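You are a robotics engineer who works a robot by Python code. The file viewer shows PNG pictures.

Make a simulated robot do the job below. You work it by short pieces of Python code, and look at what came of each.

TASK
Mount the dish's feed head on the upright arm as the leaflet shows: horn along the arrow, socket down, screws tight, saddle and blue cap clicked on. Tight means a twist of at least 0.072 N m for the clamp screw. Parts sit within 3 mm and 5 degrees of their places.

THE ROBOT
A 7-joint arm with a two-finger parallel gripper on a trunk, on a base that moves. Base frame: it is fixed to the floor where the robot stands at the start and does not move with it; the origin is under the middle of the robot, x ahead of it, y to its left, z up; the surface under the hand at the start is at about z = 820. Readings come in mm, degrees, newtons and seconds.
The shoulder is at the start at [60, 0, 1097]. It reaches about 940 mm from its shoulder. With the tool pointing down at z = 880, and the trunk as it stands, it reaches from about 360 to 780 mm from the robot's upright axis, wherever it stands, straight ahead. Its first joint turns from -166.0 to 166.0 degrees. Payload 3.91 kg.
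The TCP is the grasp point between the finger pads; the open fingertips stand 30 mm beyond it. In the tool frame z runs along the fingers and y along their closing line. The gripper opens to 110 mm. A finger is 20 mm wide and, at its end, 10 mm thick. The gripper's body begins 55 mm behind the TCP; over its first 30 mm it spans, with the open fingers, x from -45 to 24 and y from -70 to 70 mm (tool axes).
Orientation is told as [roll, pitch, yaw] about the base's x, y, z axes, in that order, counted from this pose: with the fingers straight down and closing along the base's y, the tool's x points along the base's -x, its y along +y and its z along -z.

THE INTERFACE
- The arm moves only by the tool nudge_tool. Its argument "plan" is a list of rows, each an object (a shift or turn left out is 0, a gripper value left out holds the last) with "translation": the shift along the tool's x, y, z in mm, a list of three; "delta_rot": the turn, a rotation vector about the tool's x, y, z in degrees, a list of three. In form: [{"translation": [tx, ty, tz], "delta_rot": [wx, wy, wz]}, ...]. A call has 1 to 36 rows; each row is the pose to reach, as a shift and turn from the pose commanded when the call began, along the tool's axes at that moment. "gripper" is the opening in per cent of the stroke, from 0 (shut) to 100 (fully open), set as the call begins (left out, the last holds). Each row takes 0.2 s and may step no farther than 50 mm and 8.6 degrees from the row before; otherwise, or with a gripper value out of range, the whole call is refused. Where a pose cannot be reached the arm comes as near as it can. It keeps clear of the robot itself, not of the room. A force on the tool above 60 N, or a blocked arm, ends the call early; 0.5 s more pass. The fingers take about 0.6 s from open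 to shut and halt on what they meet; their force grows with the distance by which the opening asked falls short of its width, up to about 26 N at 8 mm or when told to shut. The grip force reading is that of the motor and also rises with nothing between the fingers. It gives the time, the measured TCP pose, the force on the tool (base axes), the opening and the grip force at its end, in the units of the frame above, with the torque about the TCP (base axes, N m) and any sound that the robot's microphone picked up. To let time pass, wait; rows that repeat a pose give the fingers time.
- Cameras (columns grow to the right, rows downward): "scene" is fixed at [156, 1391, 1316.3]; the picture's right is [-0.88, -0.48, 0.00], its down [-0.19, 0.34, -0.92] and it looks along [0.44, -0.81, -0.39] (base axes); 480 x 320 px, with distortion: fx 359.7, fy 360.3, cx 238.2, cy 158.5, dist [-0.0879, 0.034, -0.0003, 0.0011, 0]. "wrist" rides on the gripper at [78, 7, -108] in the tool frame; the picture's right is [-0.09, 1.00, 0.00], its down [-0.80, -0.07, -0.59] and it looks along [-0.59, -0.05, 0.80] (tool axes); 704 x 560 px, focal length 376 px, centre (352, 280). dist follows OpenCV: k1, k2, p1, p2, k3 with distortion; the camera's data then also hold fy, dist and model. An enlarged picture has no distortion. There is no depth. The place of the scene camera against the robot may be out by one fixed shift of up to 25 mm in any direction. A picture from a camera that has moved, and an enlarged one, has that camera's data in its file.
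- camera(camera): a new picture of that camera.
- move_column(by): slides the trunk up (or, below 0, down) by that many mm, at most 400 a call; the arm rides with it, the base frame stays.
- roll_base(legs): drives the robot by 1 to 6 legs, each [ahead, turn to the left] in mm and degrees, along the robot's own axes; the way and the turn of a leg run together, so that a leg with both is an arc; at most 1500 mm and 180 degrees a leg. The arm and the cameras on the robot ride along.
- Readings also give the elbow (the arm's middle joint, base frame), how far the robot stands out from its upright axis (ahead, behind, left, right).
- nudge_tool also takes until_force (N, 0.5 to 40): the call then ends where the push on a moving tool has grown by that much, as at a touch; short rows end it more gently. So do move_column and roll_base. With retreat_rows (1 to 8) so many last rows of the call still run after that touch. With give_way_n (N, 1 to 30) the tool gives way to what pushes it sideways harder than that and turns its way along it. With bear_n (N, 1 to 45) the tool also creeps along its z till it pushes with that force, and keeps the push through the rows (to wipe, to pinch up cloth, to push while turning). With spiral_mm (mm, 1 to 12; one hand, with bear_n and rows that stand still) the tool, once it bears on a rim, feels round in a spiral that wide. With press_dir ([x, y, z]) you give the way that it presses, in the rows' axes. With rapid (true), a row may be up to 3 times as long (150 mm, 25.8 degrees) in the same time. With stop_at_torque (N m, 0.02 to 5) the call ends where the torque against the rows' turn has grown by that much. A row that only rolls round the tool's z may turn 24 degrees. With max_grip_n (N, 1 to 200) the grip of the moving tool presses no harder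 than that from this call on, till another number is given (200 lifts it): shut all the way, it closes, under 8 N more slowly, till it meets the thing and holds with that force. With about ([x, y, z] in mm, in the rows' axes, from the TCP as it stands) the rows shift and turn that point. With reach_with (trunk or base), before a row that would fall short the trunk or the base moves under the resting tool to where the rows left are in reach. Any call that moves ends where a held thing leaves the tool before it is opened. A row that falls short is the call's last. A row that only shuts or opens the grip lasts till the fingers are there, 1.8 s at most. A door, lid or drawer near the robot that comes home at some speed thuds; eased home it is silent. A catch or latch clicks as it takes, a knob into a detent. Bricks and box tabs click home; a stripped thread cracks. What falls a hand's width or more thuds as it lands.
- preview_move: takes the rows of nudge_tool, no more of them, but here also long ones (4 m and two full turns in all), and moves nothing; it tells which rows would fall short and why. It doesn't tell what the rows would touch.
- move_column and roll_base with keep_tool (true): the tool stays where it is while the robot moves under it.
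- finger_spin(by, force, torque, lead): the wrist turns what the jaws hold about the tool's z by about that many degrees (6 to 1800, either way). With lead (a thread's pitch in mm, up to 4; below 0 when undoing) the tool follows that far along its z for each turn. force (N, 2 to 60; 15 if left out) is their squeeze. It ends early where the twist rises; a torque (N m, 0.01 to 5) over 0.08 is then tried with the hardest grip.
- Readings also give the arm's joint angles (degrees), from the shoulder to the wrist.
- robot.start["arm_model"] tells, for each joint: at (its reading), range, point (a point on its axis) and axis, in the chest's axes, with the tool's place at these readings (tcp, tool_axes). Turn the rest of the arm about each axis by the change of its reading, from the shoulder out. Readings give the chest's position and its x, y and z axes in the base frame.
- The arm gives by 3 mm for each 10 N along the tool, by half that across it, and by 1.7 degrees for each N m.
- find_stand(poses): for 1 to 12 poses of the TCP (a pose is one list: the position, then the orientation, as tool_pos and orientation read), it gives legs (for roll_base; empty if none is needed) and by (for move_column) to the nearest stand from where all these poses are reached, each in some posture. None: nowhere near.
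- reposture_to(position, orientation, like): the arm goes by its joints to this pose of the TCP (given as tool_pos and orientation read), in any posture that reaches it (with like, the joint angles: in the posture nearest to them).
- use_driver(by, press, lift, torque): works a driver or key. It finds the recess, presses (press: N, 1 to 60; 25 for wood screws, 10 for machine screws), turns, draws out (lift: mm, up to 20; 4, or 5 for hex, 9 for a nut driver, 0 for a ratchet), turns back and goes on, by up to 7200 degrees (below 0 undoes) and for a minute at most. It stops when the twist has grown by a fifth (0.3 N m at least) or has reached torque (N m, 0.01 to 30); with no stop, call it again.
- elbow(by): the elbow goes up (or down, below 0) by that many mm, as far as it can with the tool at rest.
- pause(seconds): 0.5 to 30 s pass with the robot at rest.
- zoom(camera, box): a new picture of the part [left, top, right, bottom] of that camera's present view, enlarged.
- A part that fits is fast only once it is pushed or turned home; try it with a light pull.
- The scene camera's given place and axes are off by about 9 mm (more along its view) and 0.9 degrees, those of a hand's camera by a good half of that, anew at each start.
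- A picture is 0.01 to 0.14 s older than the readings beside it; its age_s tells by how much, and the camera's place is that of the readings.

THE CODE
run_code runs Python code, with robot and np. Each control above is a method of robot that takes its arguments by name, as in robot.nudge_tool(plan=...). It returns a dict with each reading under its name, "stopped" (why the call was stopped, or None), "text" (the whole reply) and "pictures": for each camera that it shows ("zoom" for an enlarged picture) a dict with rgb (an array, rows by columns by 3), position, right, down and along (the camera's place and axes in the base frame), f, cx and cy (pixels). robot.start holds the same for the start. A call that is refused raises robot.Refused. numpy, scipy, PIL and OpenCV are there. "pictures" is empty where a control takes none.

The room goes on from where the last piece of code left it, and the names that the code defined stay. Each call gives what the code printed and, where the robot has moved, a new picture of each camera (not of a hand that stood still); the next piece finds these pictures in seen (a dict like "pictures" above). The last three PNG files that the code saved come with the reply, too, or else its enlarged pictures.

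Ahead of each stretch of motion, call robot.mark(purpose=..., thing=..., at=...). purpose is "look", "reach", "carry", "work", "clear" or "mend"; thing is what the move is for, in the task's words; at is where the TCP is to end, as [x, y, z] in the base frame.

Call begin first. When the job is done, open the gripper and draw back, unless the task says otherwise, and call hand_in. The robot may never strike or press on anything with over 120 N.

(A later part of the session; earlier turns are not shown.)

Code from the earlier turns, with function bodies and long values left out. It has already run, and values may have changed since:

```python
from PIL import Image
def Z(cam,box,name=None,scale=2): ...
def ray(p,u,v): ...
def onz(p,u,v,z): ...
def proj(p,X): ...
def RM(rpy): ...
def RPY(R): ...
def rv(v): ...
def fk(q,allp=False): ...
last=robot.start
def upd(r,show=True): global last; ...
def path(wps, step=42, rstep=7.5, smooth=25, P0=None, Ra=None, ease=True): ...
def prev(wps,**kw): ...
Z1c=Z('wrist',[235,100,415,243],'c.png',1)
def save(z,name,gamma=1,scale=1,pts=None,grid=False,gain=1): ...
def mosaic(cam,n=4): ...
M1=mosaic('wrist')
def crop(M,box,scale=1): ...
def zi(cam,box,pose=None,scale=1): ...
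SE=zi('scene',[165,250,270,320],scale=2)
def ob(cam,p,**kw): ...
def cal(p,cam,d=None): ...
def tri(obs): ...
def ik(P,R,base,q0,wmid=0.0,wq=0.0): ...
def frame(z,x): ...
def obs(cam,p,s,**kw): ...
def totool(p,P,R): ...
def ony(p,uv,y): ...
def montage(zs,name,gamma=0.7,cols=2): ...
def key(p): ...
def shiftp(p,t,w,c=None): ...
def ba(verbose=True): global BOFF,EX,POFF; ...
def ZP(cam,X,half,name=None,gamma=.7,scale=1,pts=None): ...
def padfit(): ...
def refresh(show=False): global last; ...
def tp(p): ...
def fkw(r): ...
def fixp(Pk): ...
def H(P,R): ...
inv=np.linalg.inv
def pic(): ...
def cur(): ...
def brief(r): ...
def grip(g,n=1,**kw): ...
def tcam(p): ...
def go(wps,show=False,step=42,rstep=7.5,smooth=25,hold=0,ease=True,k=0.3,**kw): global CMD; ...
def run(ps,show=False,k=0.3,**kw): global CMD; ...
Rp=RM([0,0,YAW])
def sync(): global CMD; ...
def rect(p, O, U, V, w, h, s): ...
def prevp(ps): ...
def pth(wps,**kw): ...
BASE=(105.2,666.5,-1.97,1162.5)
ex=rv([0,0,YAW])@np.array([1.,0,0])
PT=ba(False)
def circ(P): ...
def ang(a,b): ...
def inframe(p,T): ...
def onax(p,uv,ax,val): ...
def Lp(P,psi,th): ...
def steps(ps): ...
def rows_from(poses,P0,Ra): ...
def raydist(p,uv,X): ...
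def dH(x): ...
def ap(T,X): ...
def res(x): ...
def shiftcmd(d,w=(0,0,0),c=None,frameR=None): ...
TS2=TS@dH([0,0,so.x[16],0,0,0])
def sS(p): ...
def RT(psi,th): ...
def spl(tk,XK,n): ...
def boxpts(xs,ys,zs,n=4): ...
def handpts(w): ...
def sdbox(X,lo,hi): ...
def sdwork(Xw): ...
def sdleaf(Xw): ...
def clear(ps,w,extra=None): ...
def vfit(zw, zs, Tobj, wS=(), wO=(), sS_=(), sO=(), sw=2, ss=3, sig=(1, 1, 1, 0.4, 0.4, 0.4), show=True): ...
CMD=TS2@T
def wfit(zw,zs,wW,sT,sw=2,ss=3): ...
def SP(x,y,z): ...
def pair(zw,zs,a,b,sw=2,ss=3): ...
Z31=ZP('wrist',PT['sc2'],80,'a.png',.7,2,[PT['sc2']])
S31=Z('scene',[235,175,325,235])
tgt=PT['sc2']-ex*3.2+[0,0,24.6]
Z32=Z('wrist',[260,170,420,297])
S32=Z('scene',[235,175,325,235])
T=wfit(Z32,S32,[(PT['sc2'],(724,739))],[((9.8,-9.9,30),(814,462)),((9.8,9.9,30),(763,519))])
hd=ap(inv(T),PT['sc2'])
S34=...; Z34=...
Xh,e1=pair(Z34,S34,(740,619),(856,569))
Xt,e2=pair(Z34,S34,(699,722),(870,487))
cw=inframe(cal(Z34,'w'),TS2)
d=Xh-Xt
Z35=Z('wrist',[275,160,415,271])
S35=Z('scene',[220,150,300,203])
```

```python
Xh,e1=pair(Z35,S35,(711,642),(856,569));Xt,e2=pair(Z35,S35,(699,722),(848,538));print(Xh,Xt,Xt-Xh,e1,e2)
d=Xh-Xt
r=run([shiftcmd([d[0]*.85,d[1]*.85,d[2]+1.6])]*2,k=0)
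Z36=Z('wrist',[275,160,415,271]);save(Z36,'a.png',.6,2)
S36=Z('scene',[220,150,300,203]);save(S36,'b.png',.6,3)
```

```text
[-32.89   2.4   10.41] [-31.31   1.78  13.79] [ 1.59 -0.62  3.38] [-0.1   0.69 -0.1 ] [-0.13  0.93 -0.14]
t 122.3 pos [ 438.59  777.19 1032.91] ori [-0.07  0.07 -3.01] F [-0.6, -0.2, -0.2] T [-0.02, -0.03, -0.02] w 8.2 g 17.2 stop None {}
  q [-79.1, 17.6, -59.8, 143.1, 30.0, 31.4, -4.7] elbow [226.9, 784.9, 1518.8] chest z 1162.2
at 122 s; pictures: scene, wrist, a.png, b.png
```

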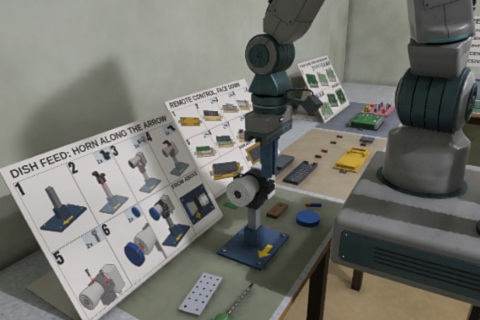

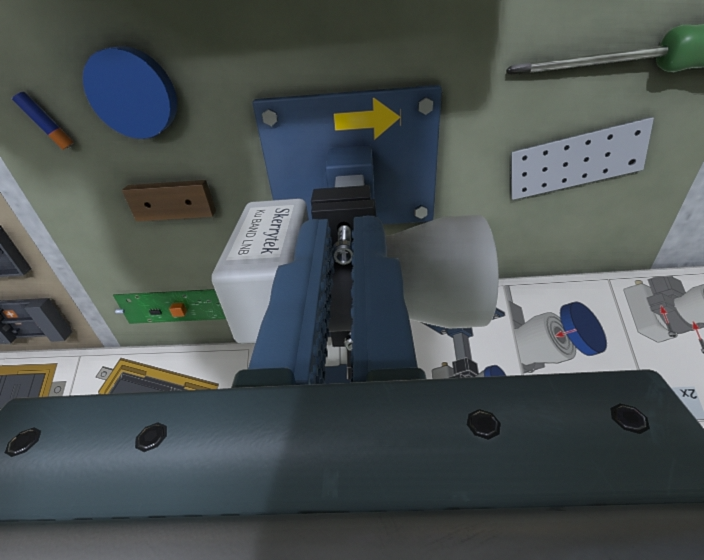

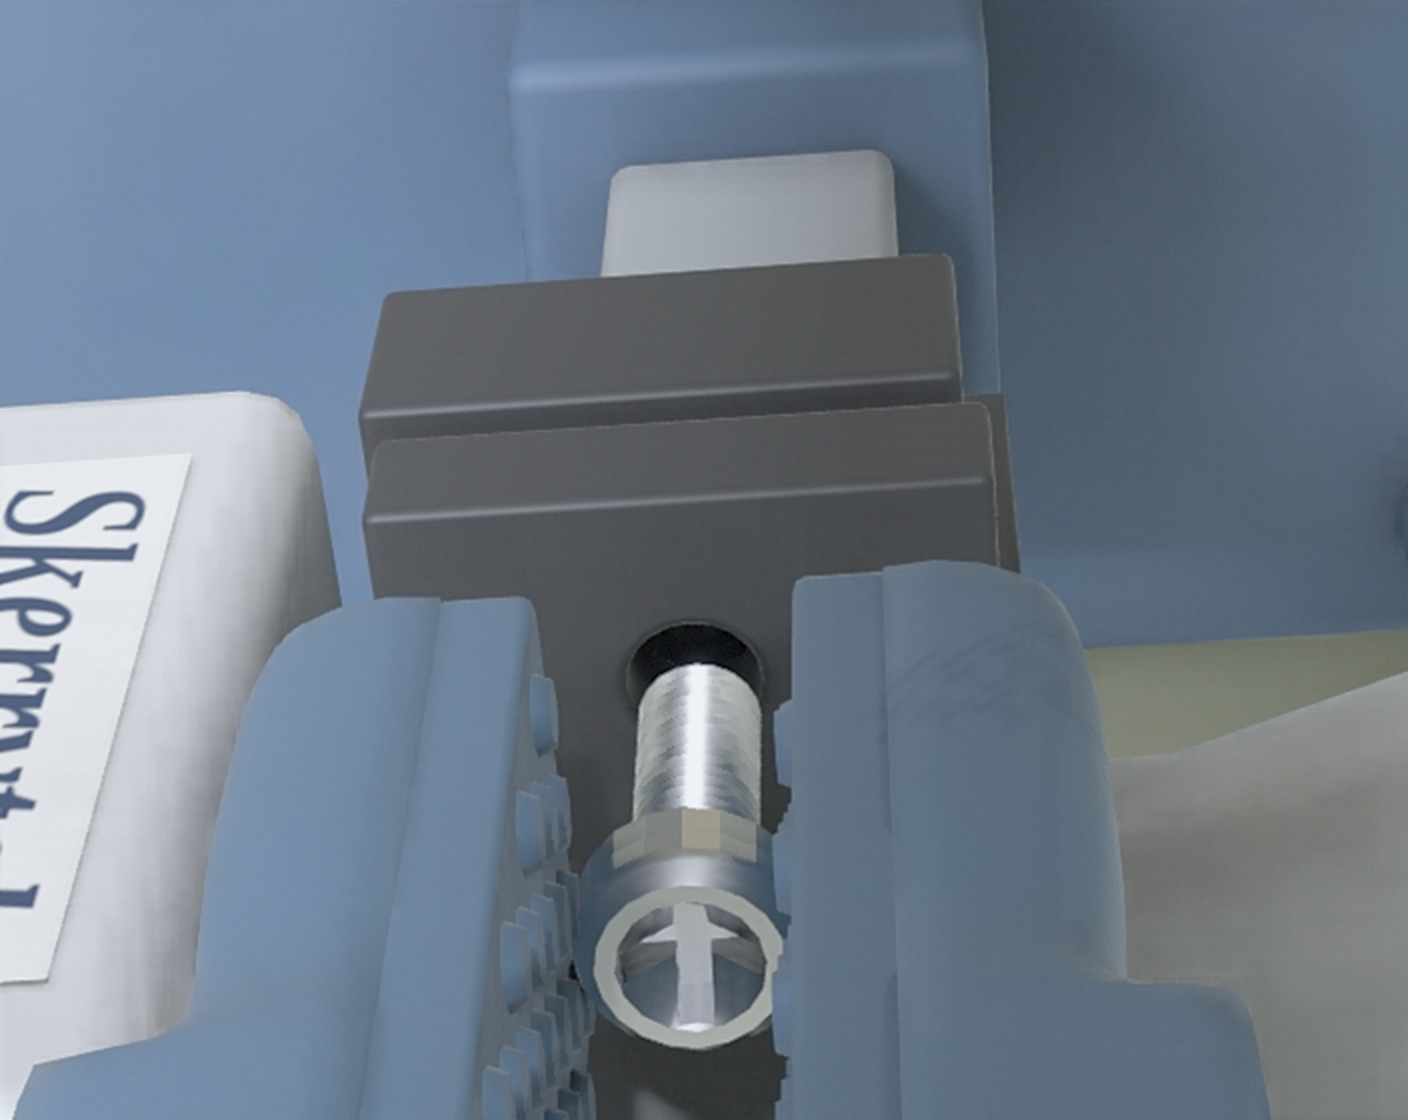

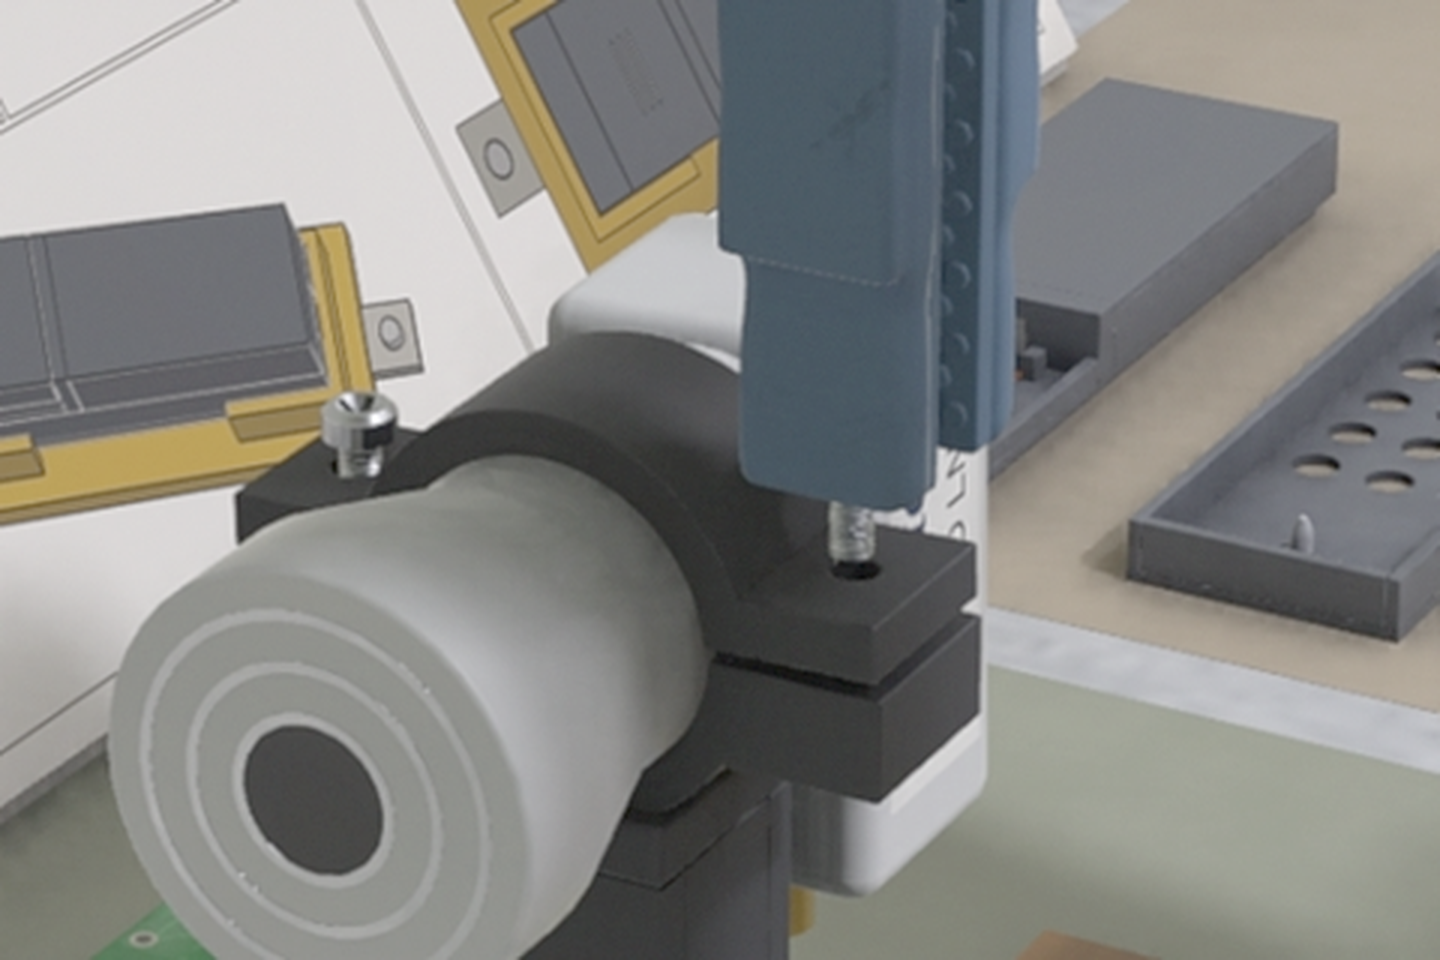

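```python
Xh,e1=pair(Z36,S36,(695,686),(856,569));Xt,e2=pair(Z36,S36,(699,722),(852,556));print(Xt-Xh)
d=Xh-Xt
ps=[shiftcmd([d[0],d[1],z]) for z in(-.7,-1.7,-2.9,-4.1)]+[shiftcmd([d[0]-.1*i,d[1]-.28*i,-4.1-1.2*i]) for i in(1,2,3,4)]
r=run(ps,k=0,until_force=2.2)
Z37=Z('wrist',[275,160,415,271]);save(Z37,'a.png',.6,2)
S37=Z('scene',[220,150,300,203]);save(S37,'b.png',.6,3)
```

```text
[0.63 0.11 1.61]
t 124.2 pos [ 437.1   774.49 1024.89] ori [-0.09  0.02 -2.98] F [-0.3, -0.3, 0.0] T [-0.02, -0.01, -0.01] w 8.2 g 17.2 stop None {}
  q [-76.5, 18.6, -57.2, 143.7, 32.4, 30.0, -7.1] elbow [234.6, 794.2, 1514.4] chest z 1162.2
at 124 s; pictures: scene, wrist, a.png, b.png
```

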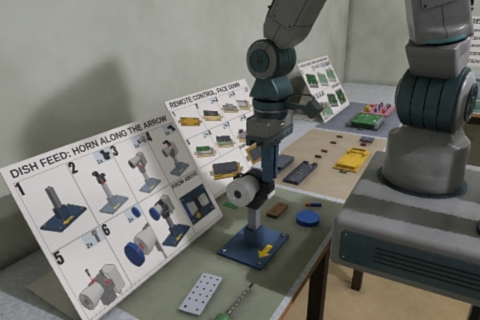

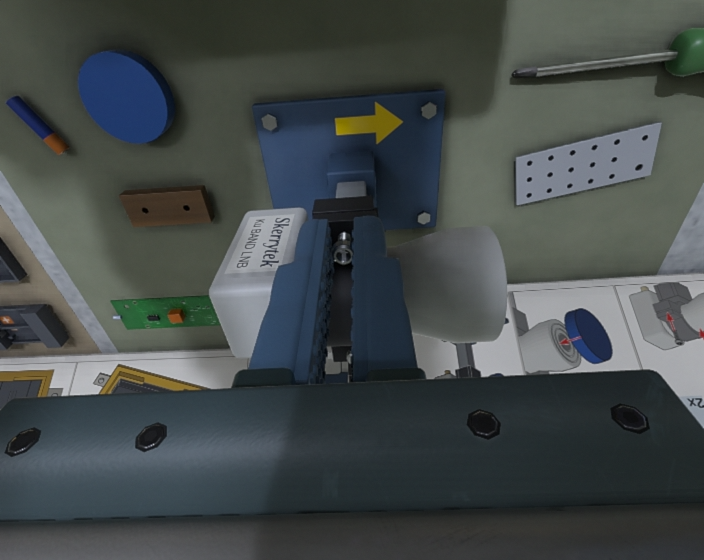

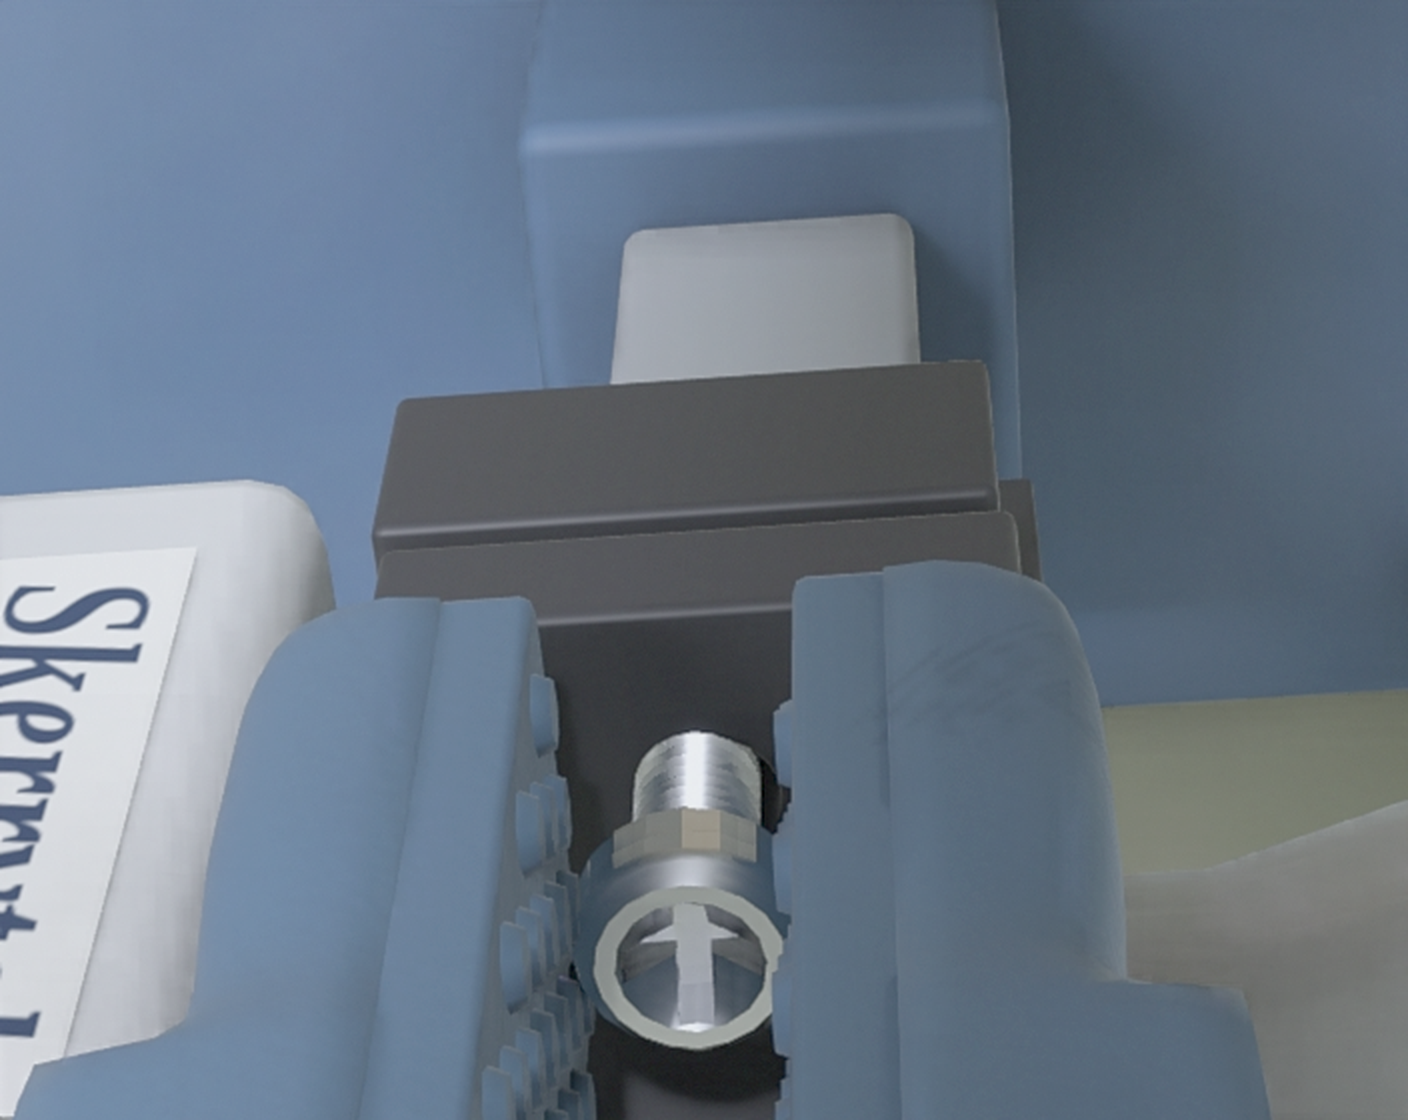

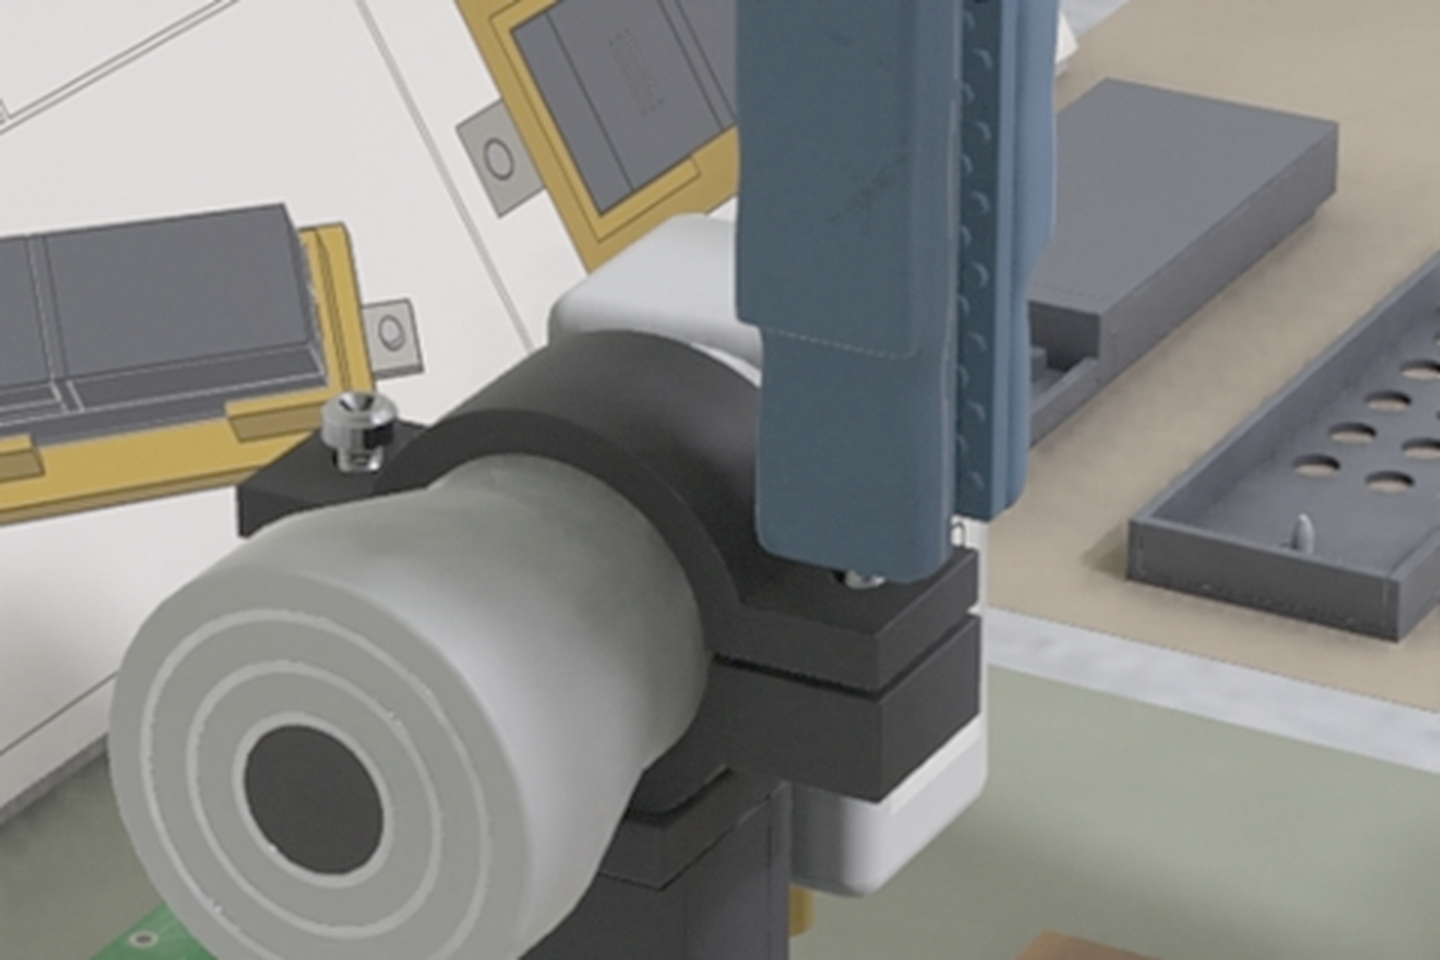

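```python
t=tcam(Z37)
for z in(43.5,44.5,45.5):
    a,b=onz(t,372/2,535/2,z),onz(t,999/2,492/2,z);print(z,(a+b)/2-[9,0,0],np.linalg.norm(a-b))
r=go([shiftcmd([0.1,0.1,-5])],step=1.0,smooth=0,k=0,until_force=2.5,ease=False)
Z38=Z('wrist',[275,160,415,271]);save(Z38,'a.png',.6,2)
S38=Z('scene',[220,150,300,203]);save(S38,'b.png',.6,3)
Z38d=Z('wrist',[490,0,704,170]);save(Z38d,'c.png',.7,2)
```

```text
43.5 [-2.91  0.15 43.5 ] 25.458264020528706
44.5 [-3.4   0.08 44.5 ] 25.64113177732558
45.5 [-3.9   0.01 45.5 ] 25.823999534122443
t 125.8 pos [ 436.92  775.87 1020.34] ori [ 0.01 -0.03 -2.9 ] F [0.3, 0.2, 0.1] T [-0.03, -0.01, -0.05] w 8.2 g 17.2 stop None {}
  q [-74.9, 19.4, -55.6, 143.8, 33.9, 29.3, -8.5] elbow [238.0, 795.9, 1514.5] chest z 1162.2
at 126 s; pictures: scene, wrist, a.png, b.png, c.png
```

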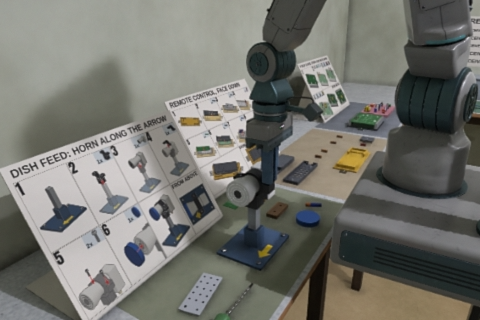

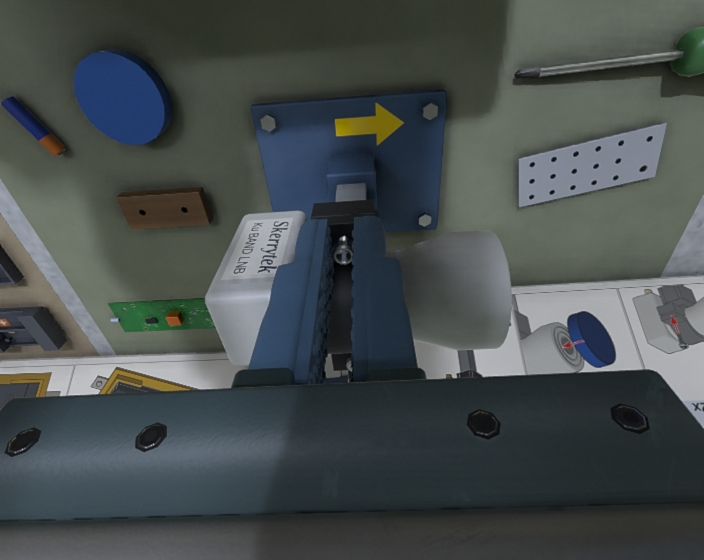

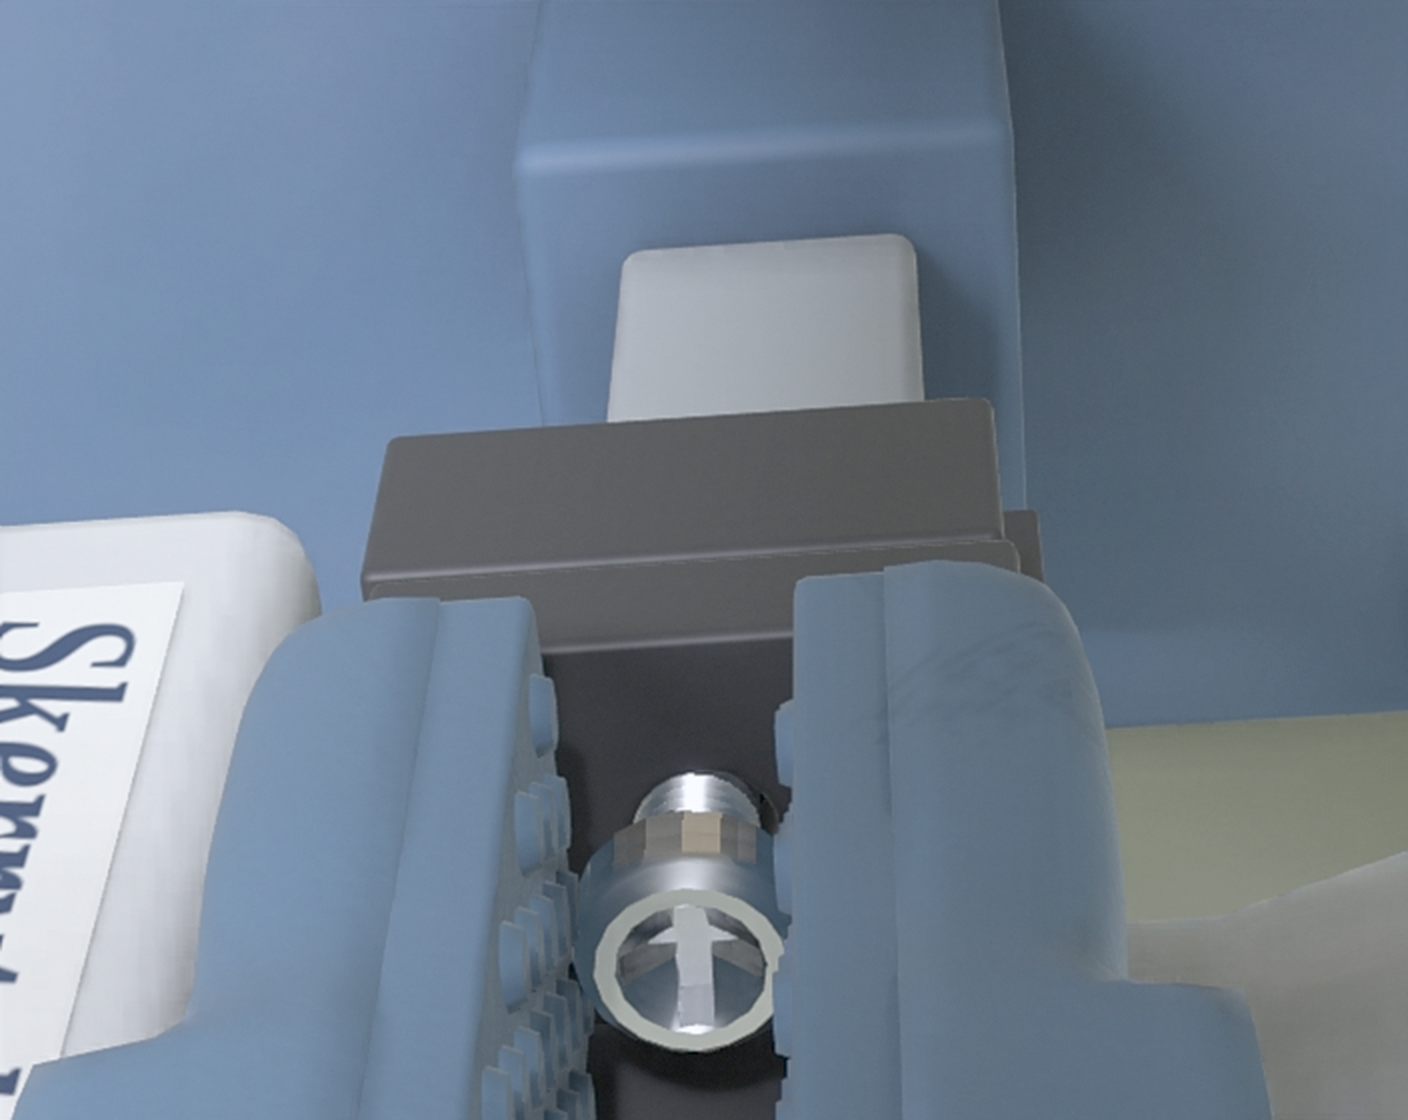

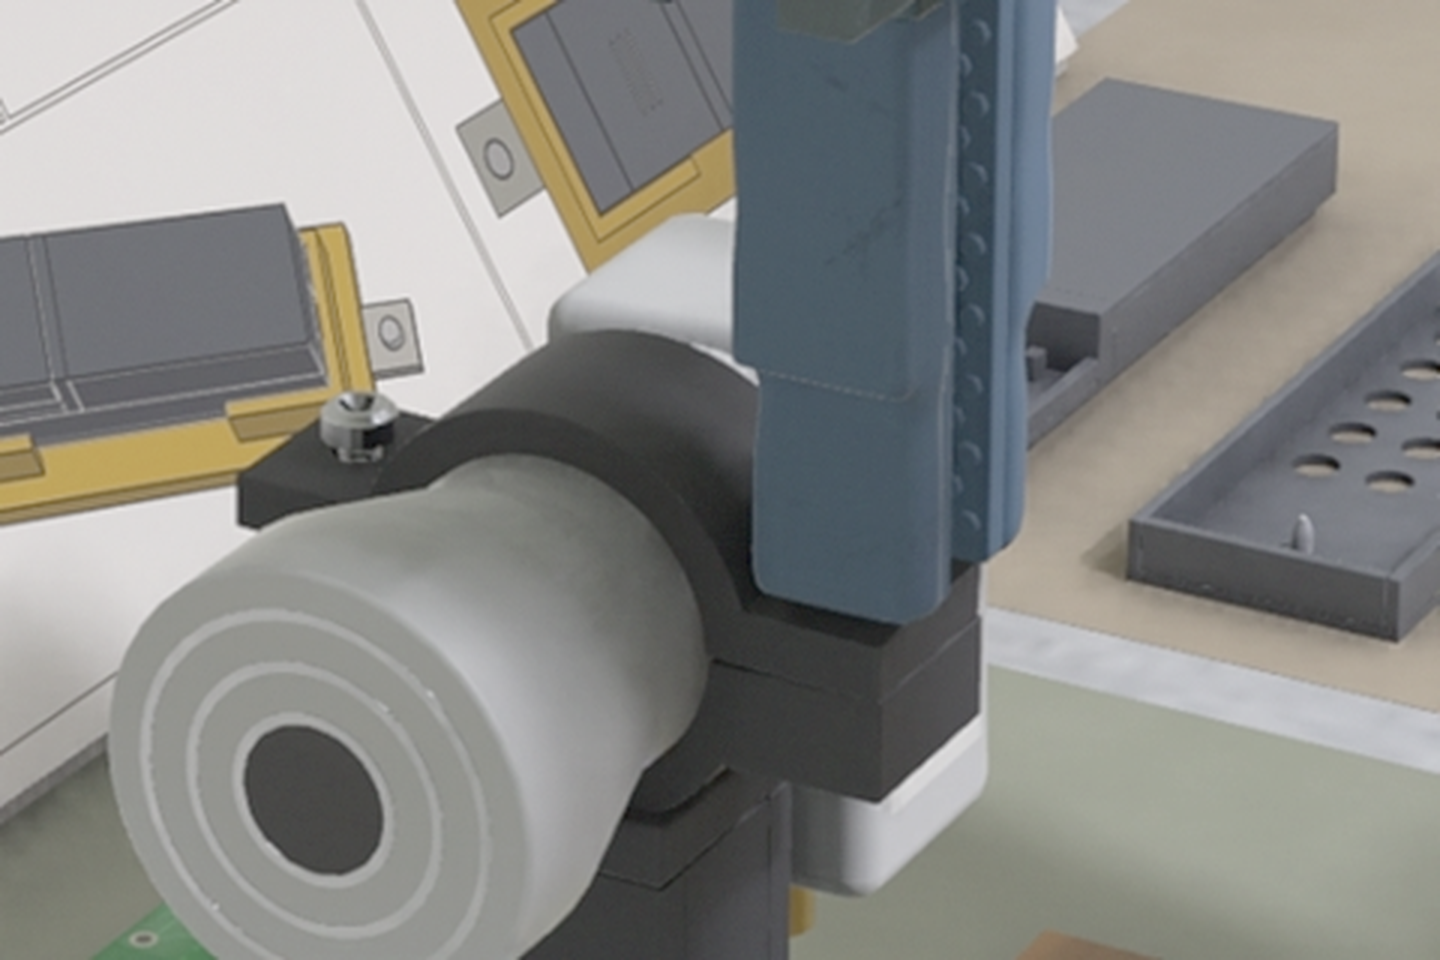

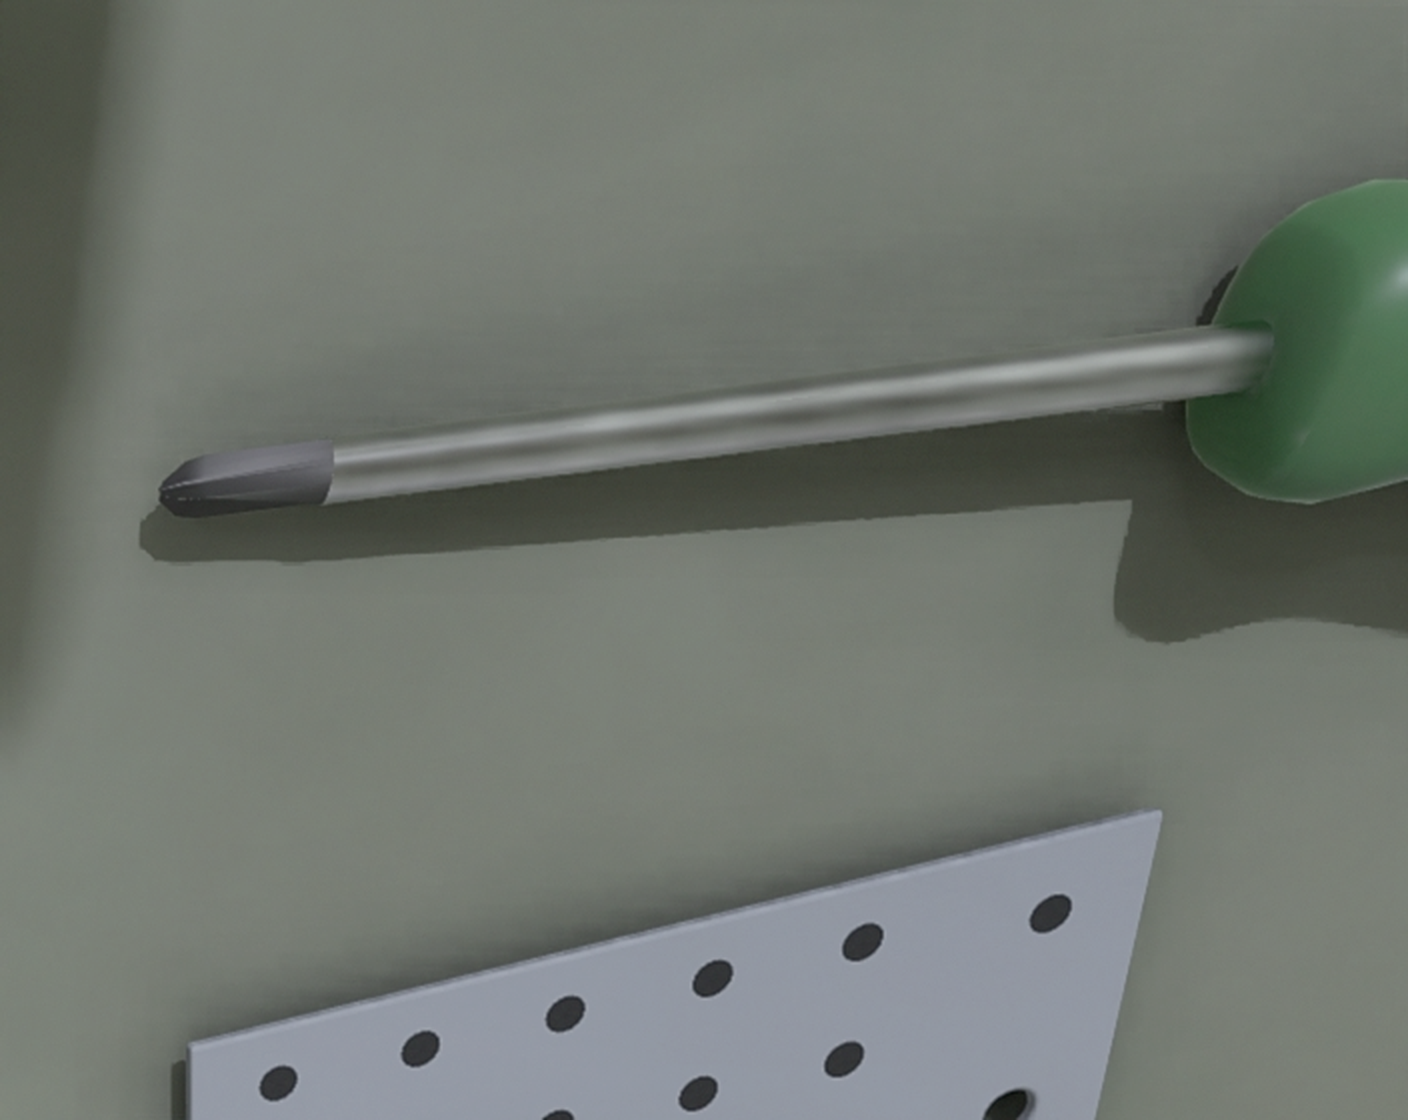

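```python
robot.mark(purpose='clear',thing='second screw',at=[437,775,1020])
grip(17)
S39=Z('scene',[220,150,300,203]);save(S39,'b.png',.6,2)
tip=tri([(cal(Z38d,'w'),(80,247)),(cal(Z1c,'w'),(447,303)),(cal(SE,'s'),(793,300))]);jn=tri([(cal(Z38d,'w'),(629,178)),(cal(Z1c,'w'),(520,418))]);print(tip,jn,np.linalg.norm(jn-tip))
dd=(jn-tip)/np.linalg.norm(jn-tip);print(dd)
c=cal(M1,'w');v=tip+dd*150-c['position'];nn=np.cross(dd,v);nn/=np.linalg.norm(nn)
a=rect(c,tip-nn*30-dd*10,dd,nn,260,60,5);Image.fromarray((255*(a/255.)**.6).astype(np.uint8)).save('a.png')
```

```text
t 126.4 pos [ 436.92  776.04 1020.15] ori [-0.01 -0.03 -2.9 ] F [0.2, 0.0, -0.4] T [0.02, 0.01, -0.03] w 18.4 g 0.1 stop None {'mean force': [0.07, -0.26, -0.24]}
[418.91 891.63 825.44] [ 421.04 1000.37  825.11] 108.76315237814975
[ 0.02  1.   -0.  ]
at 126 s; pictures: scene, wrist, b.png, a.png
```

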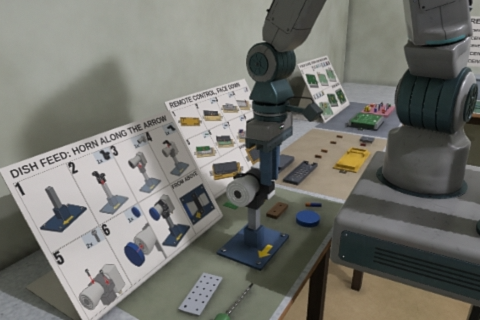

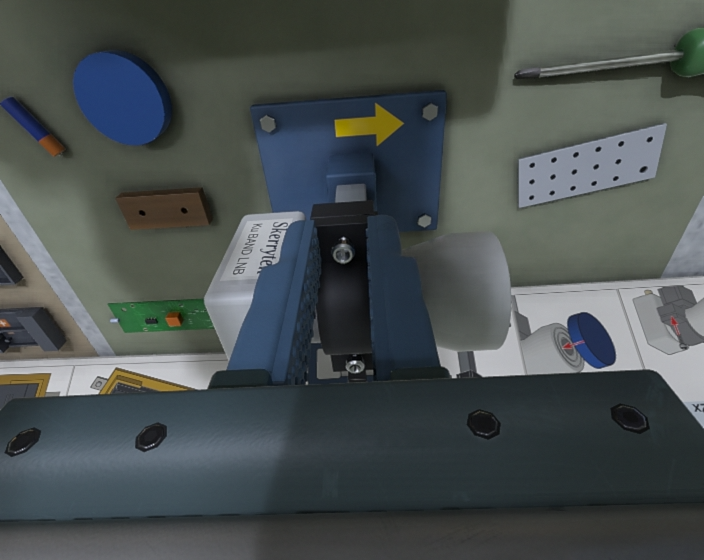

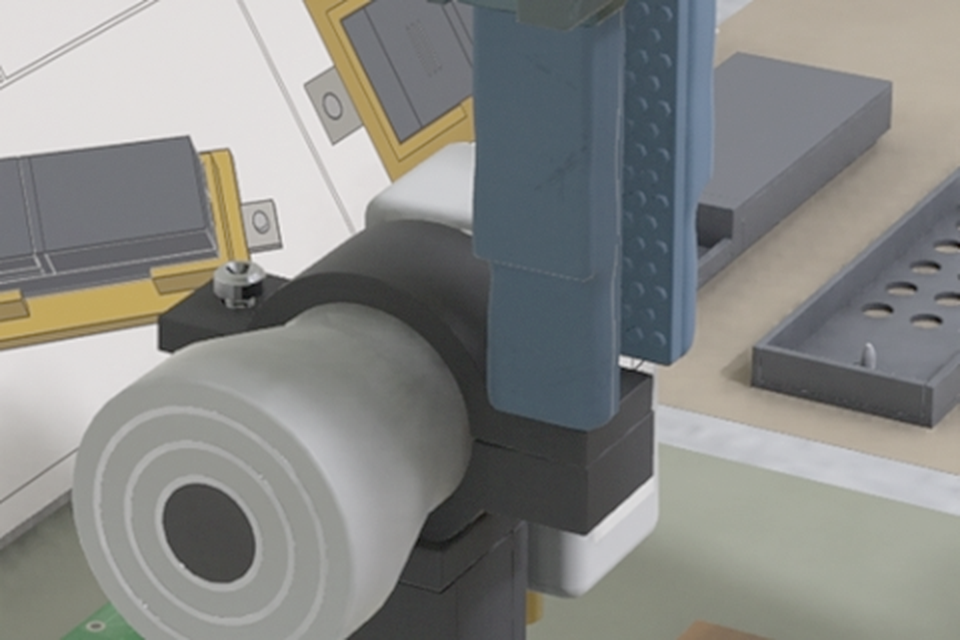

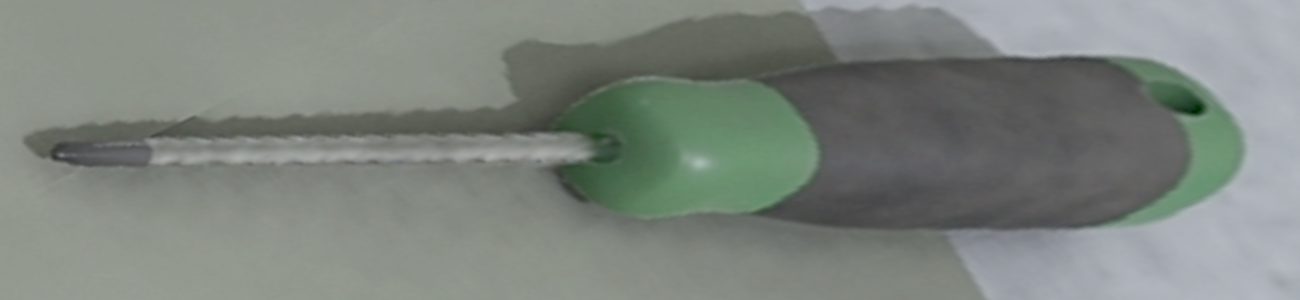

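```python
def RD(al,az=-1.5):
    a=np.radians(al);return rv([0,0,az])@frame([0,-np.cos(a),-np.sin(a)],[0,-np.sin(a),np.cos(a)])
AL=40;GD=np.array([423.5,1070,837]);Rd=RD(AL)
P=CMD[:3,3].copy()
ps=pth([(P+[-3,0,62],Rp),([425,900,1075],RT(215,90)),([424,1060,1000],RD(68,-12)),(GD-Rd[:,2]*85,Rd)],smooth=25,step=36,rstep=7)
a=clear(ps,19);a=clear(ps[3:]+[(GD-Rd[:,2]*18,Rd)],60)
r=prevp(ps+[(GD-Rd[:,2]*18,Rd)])
q=last['joint angles']
for p,R in ps[1::3]+[ps[-1],(GD-Rd[:,2]*18,Rd)]:
    q,e,pts=ik(p,R,BASE,q,1.0,0.05);print(p.round(0),q.round(0),round(e,1),pts[3].round(0),pts[5].round(0))
```

```text
clearance work/leaflet/table [  2.42 175.39  44.69] [ 0 19 19]
clearance work/leaflet/table [ 40.01 145.03   1.63] [ 3 17 17]
21 every row is in reach
[ 435.  779. 1069.] [-91.  10. -70. 141.  15.  36.  10.] 0.1 [ 202.  740. 1535.] [ 435.  779. 1274.]
[ 430.  836. 1079.] [-94.  10. -63. 137.  15.  39.   3.] 0.0 [ 196.  751. 1533.] [ 430.  836. 1284.]
[ 425.  901. 1073.] [-91.  16. -52. 131.  19.  41. -12.] 0.0 [ 197.  792. 1521.] [ 427.  903. 1278.]
[ 425.  968. 1043.] [-86.  29. -41. 118.  20.  50. -22.] 0.0 [ 210.  871. 1480.] [ 439.  999. 1245.]
[ 424. 1036. 1011.] [-85.  42. -34. 102.  17.  61. -30.] 0.0 [ 222.  935. 1426.] [ 442. 1100. 1205.]
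[ 425. 1093.  953.] [-84.  60. -30.  80.  12.  77. -31.] 0.0 [ 234. 1003. 1325.] [ 438. 1207. 1122.]
[ 425. 1135.  892.] [-81.  81. -29.  49.   8.  99. -30.] 0.1 [ 258. 1034. 1190.] [ 429. 1292. 1023.]
[ 425. 1135.  892.] [-81.  81. -29.  49.   8.  99. -30.] 0.0 [ 258. 1034. 1190.] [ 429. 1292. 1023.]
[ 424. 1084.  849.] [-82.  79. -29.  64.   8.  87. -31.] 0.0 [ 248. 1035. 1202.] [ 428. 1241.  980.]
at 126 s; pictures: scene, wrist
```

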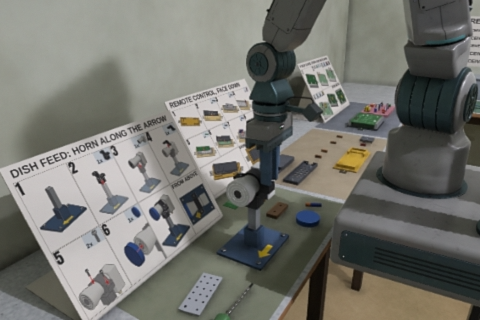

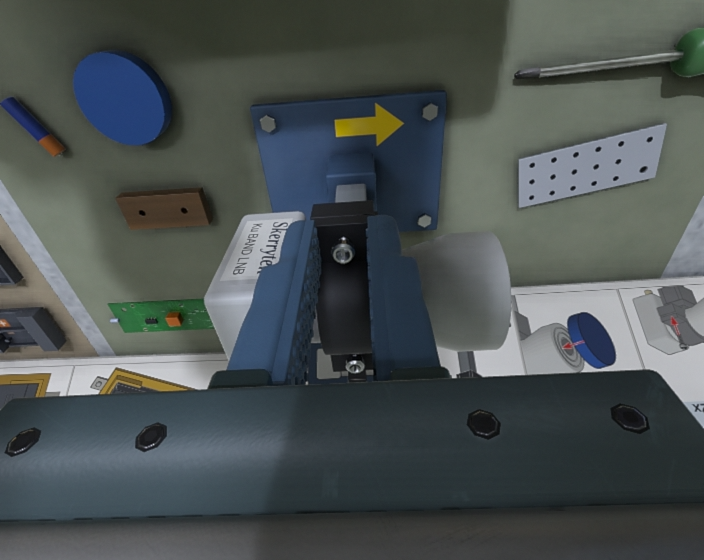

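```python
ps=pth([(P+[-3,0,62],Rp),([425,900,1075],RT(215,90)),([424,1040,1000],RD(68,-12)),(GD-Rd[:,2]*18+[0,8,60],Rd)],smooth=25,step=36,rstep=7)
r=run(ps[:3],k=0)
robot.mark(purpose='reach',thing='screwdriver',at=[424,1084,849])
r=run(ps[3:]+[ps[-1]],k=0.2,gripper=52)
Z40=Z('wrist',[130,40,560,382]);save(Z40,'a.png',.6,2)
S40=Z('scene',[220,150,300,203]);save(S40,'b.png',.6,3)
S40b=Z('scene',[160,240,280,320]);save(S40b,'c.png',.6,3)
```

```text
t 127.5 pos [ 430.31  791.75 1078.57] ori [ 0.01 -0.2   1.34] F [0.7, -0.5, -0.9] T [0.01, -0.01, -0.01] w 18.4 g 0.0 stop None {}
  q [-99.6, 7.6, -75.2, 140.8, 12.0, 37.6, 11.6] elbow [193.7, 729.0, 1539.9] chest z 1162.3
t 131.3 pos [ 422.06 1092.13  908.02] ori [ 0.22 50.19 88.93] F [-0.1, 0.6, 0.5] T [0.0, 0.03, -0.02] w 56.9 g 0.0 stop None {}
  q [-84.3, 73.5, -31.8, 66.5, 8.0, 90.8, -33.4] elbow [232.6, 1031.7, 1241.1] chest z 1162.0
at 131 s; pictures: scene, wrist, a.png, b.png, c.png
```

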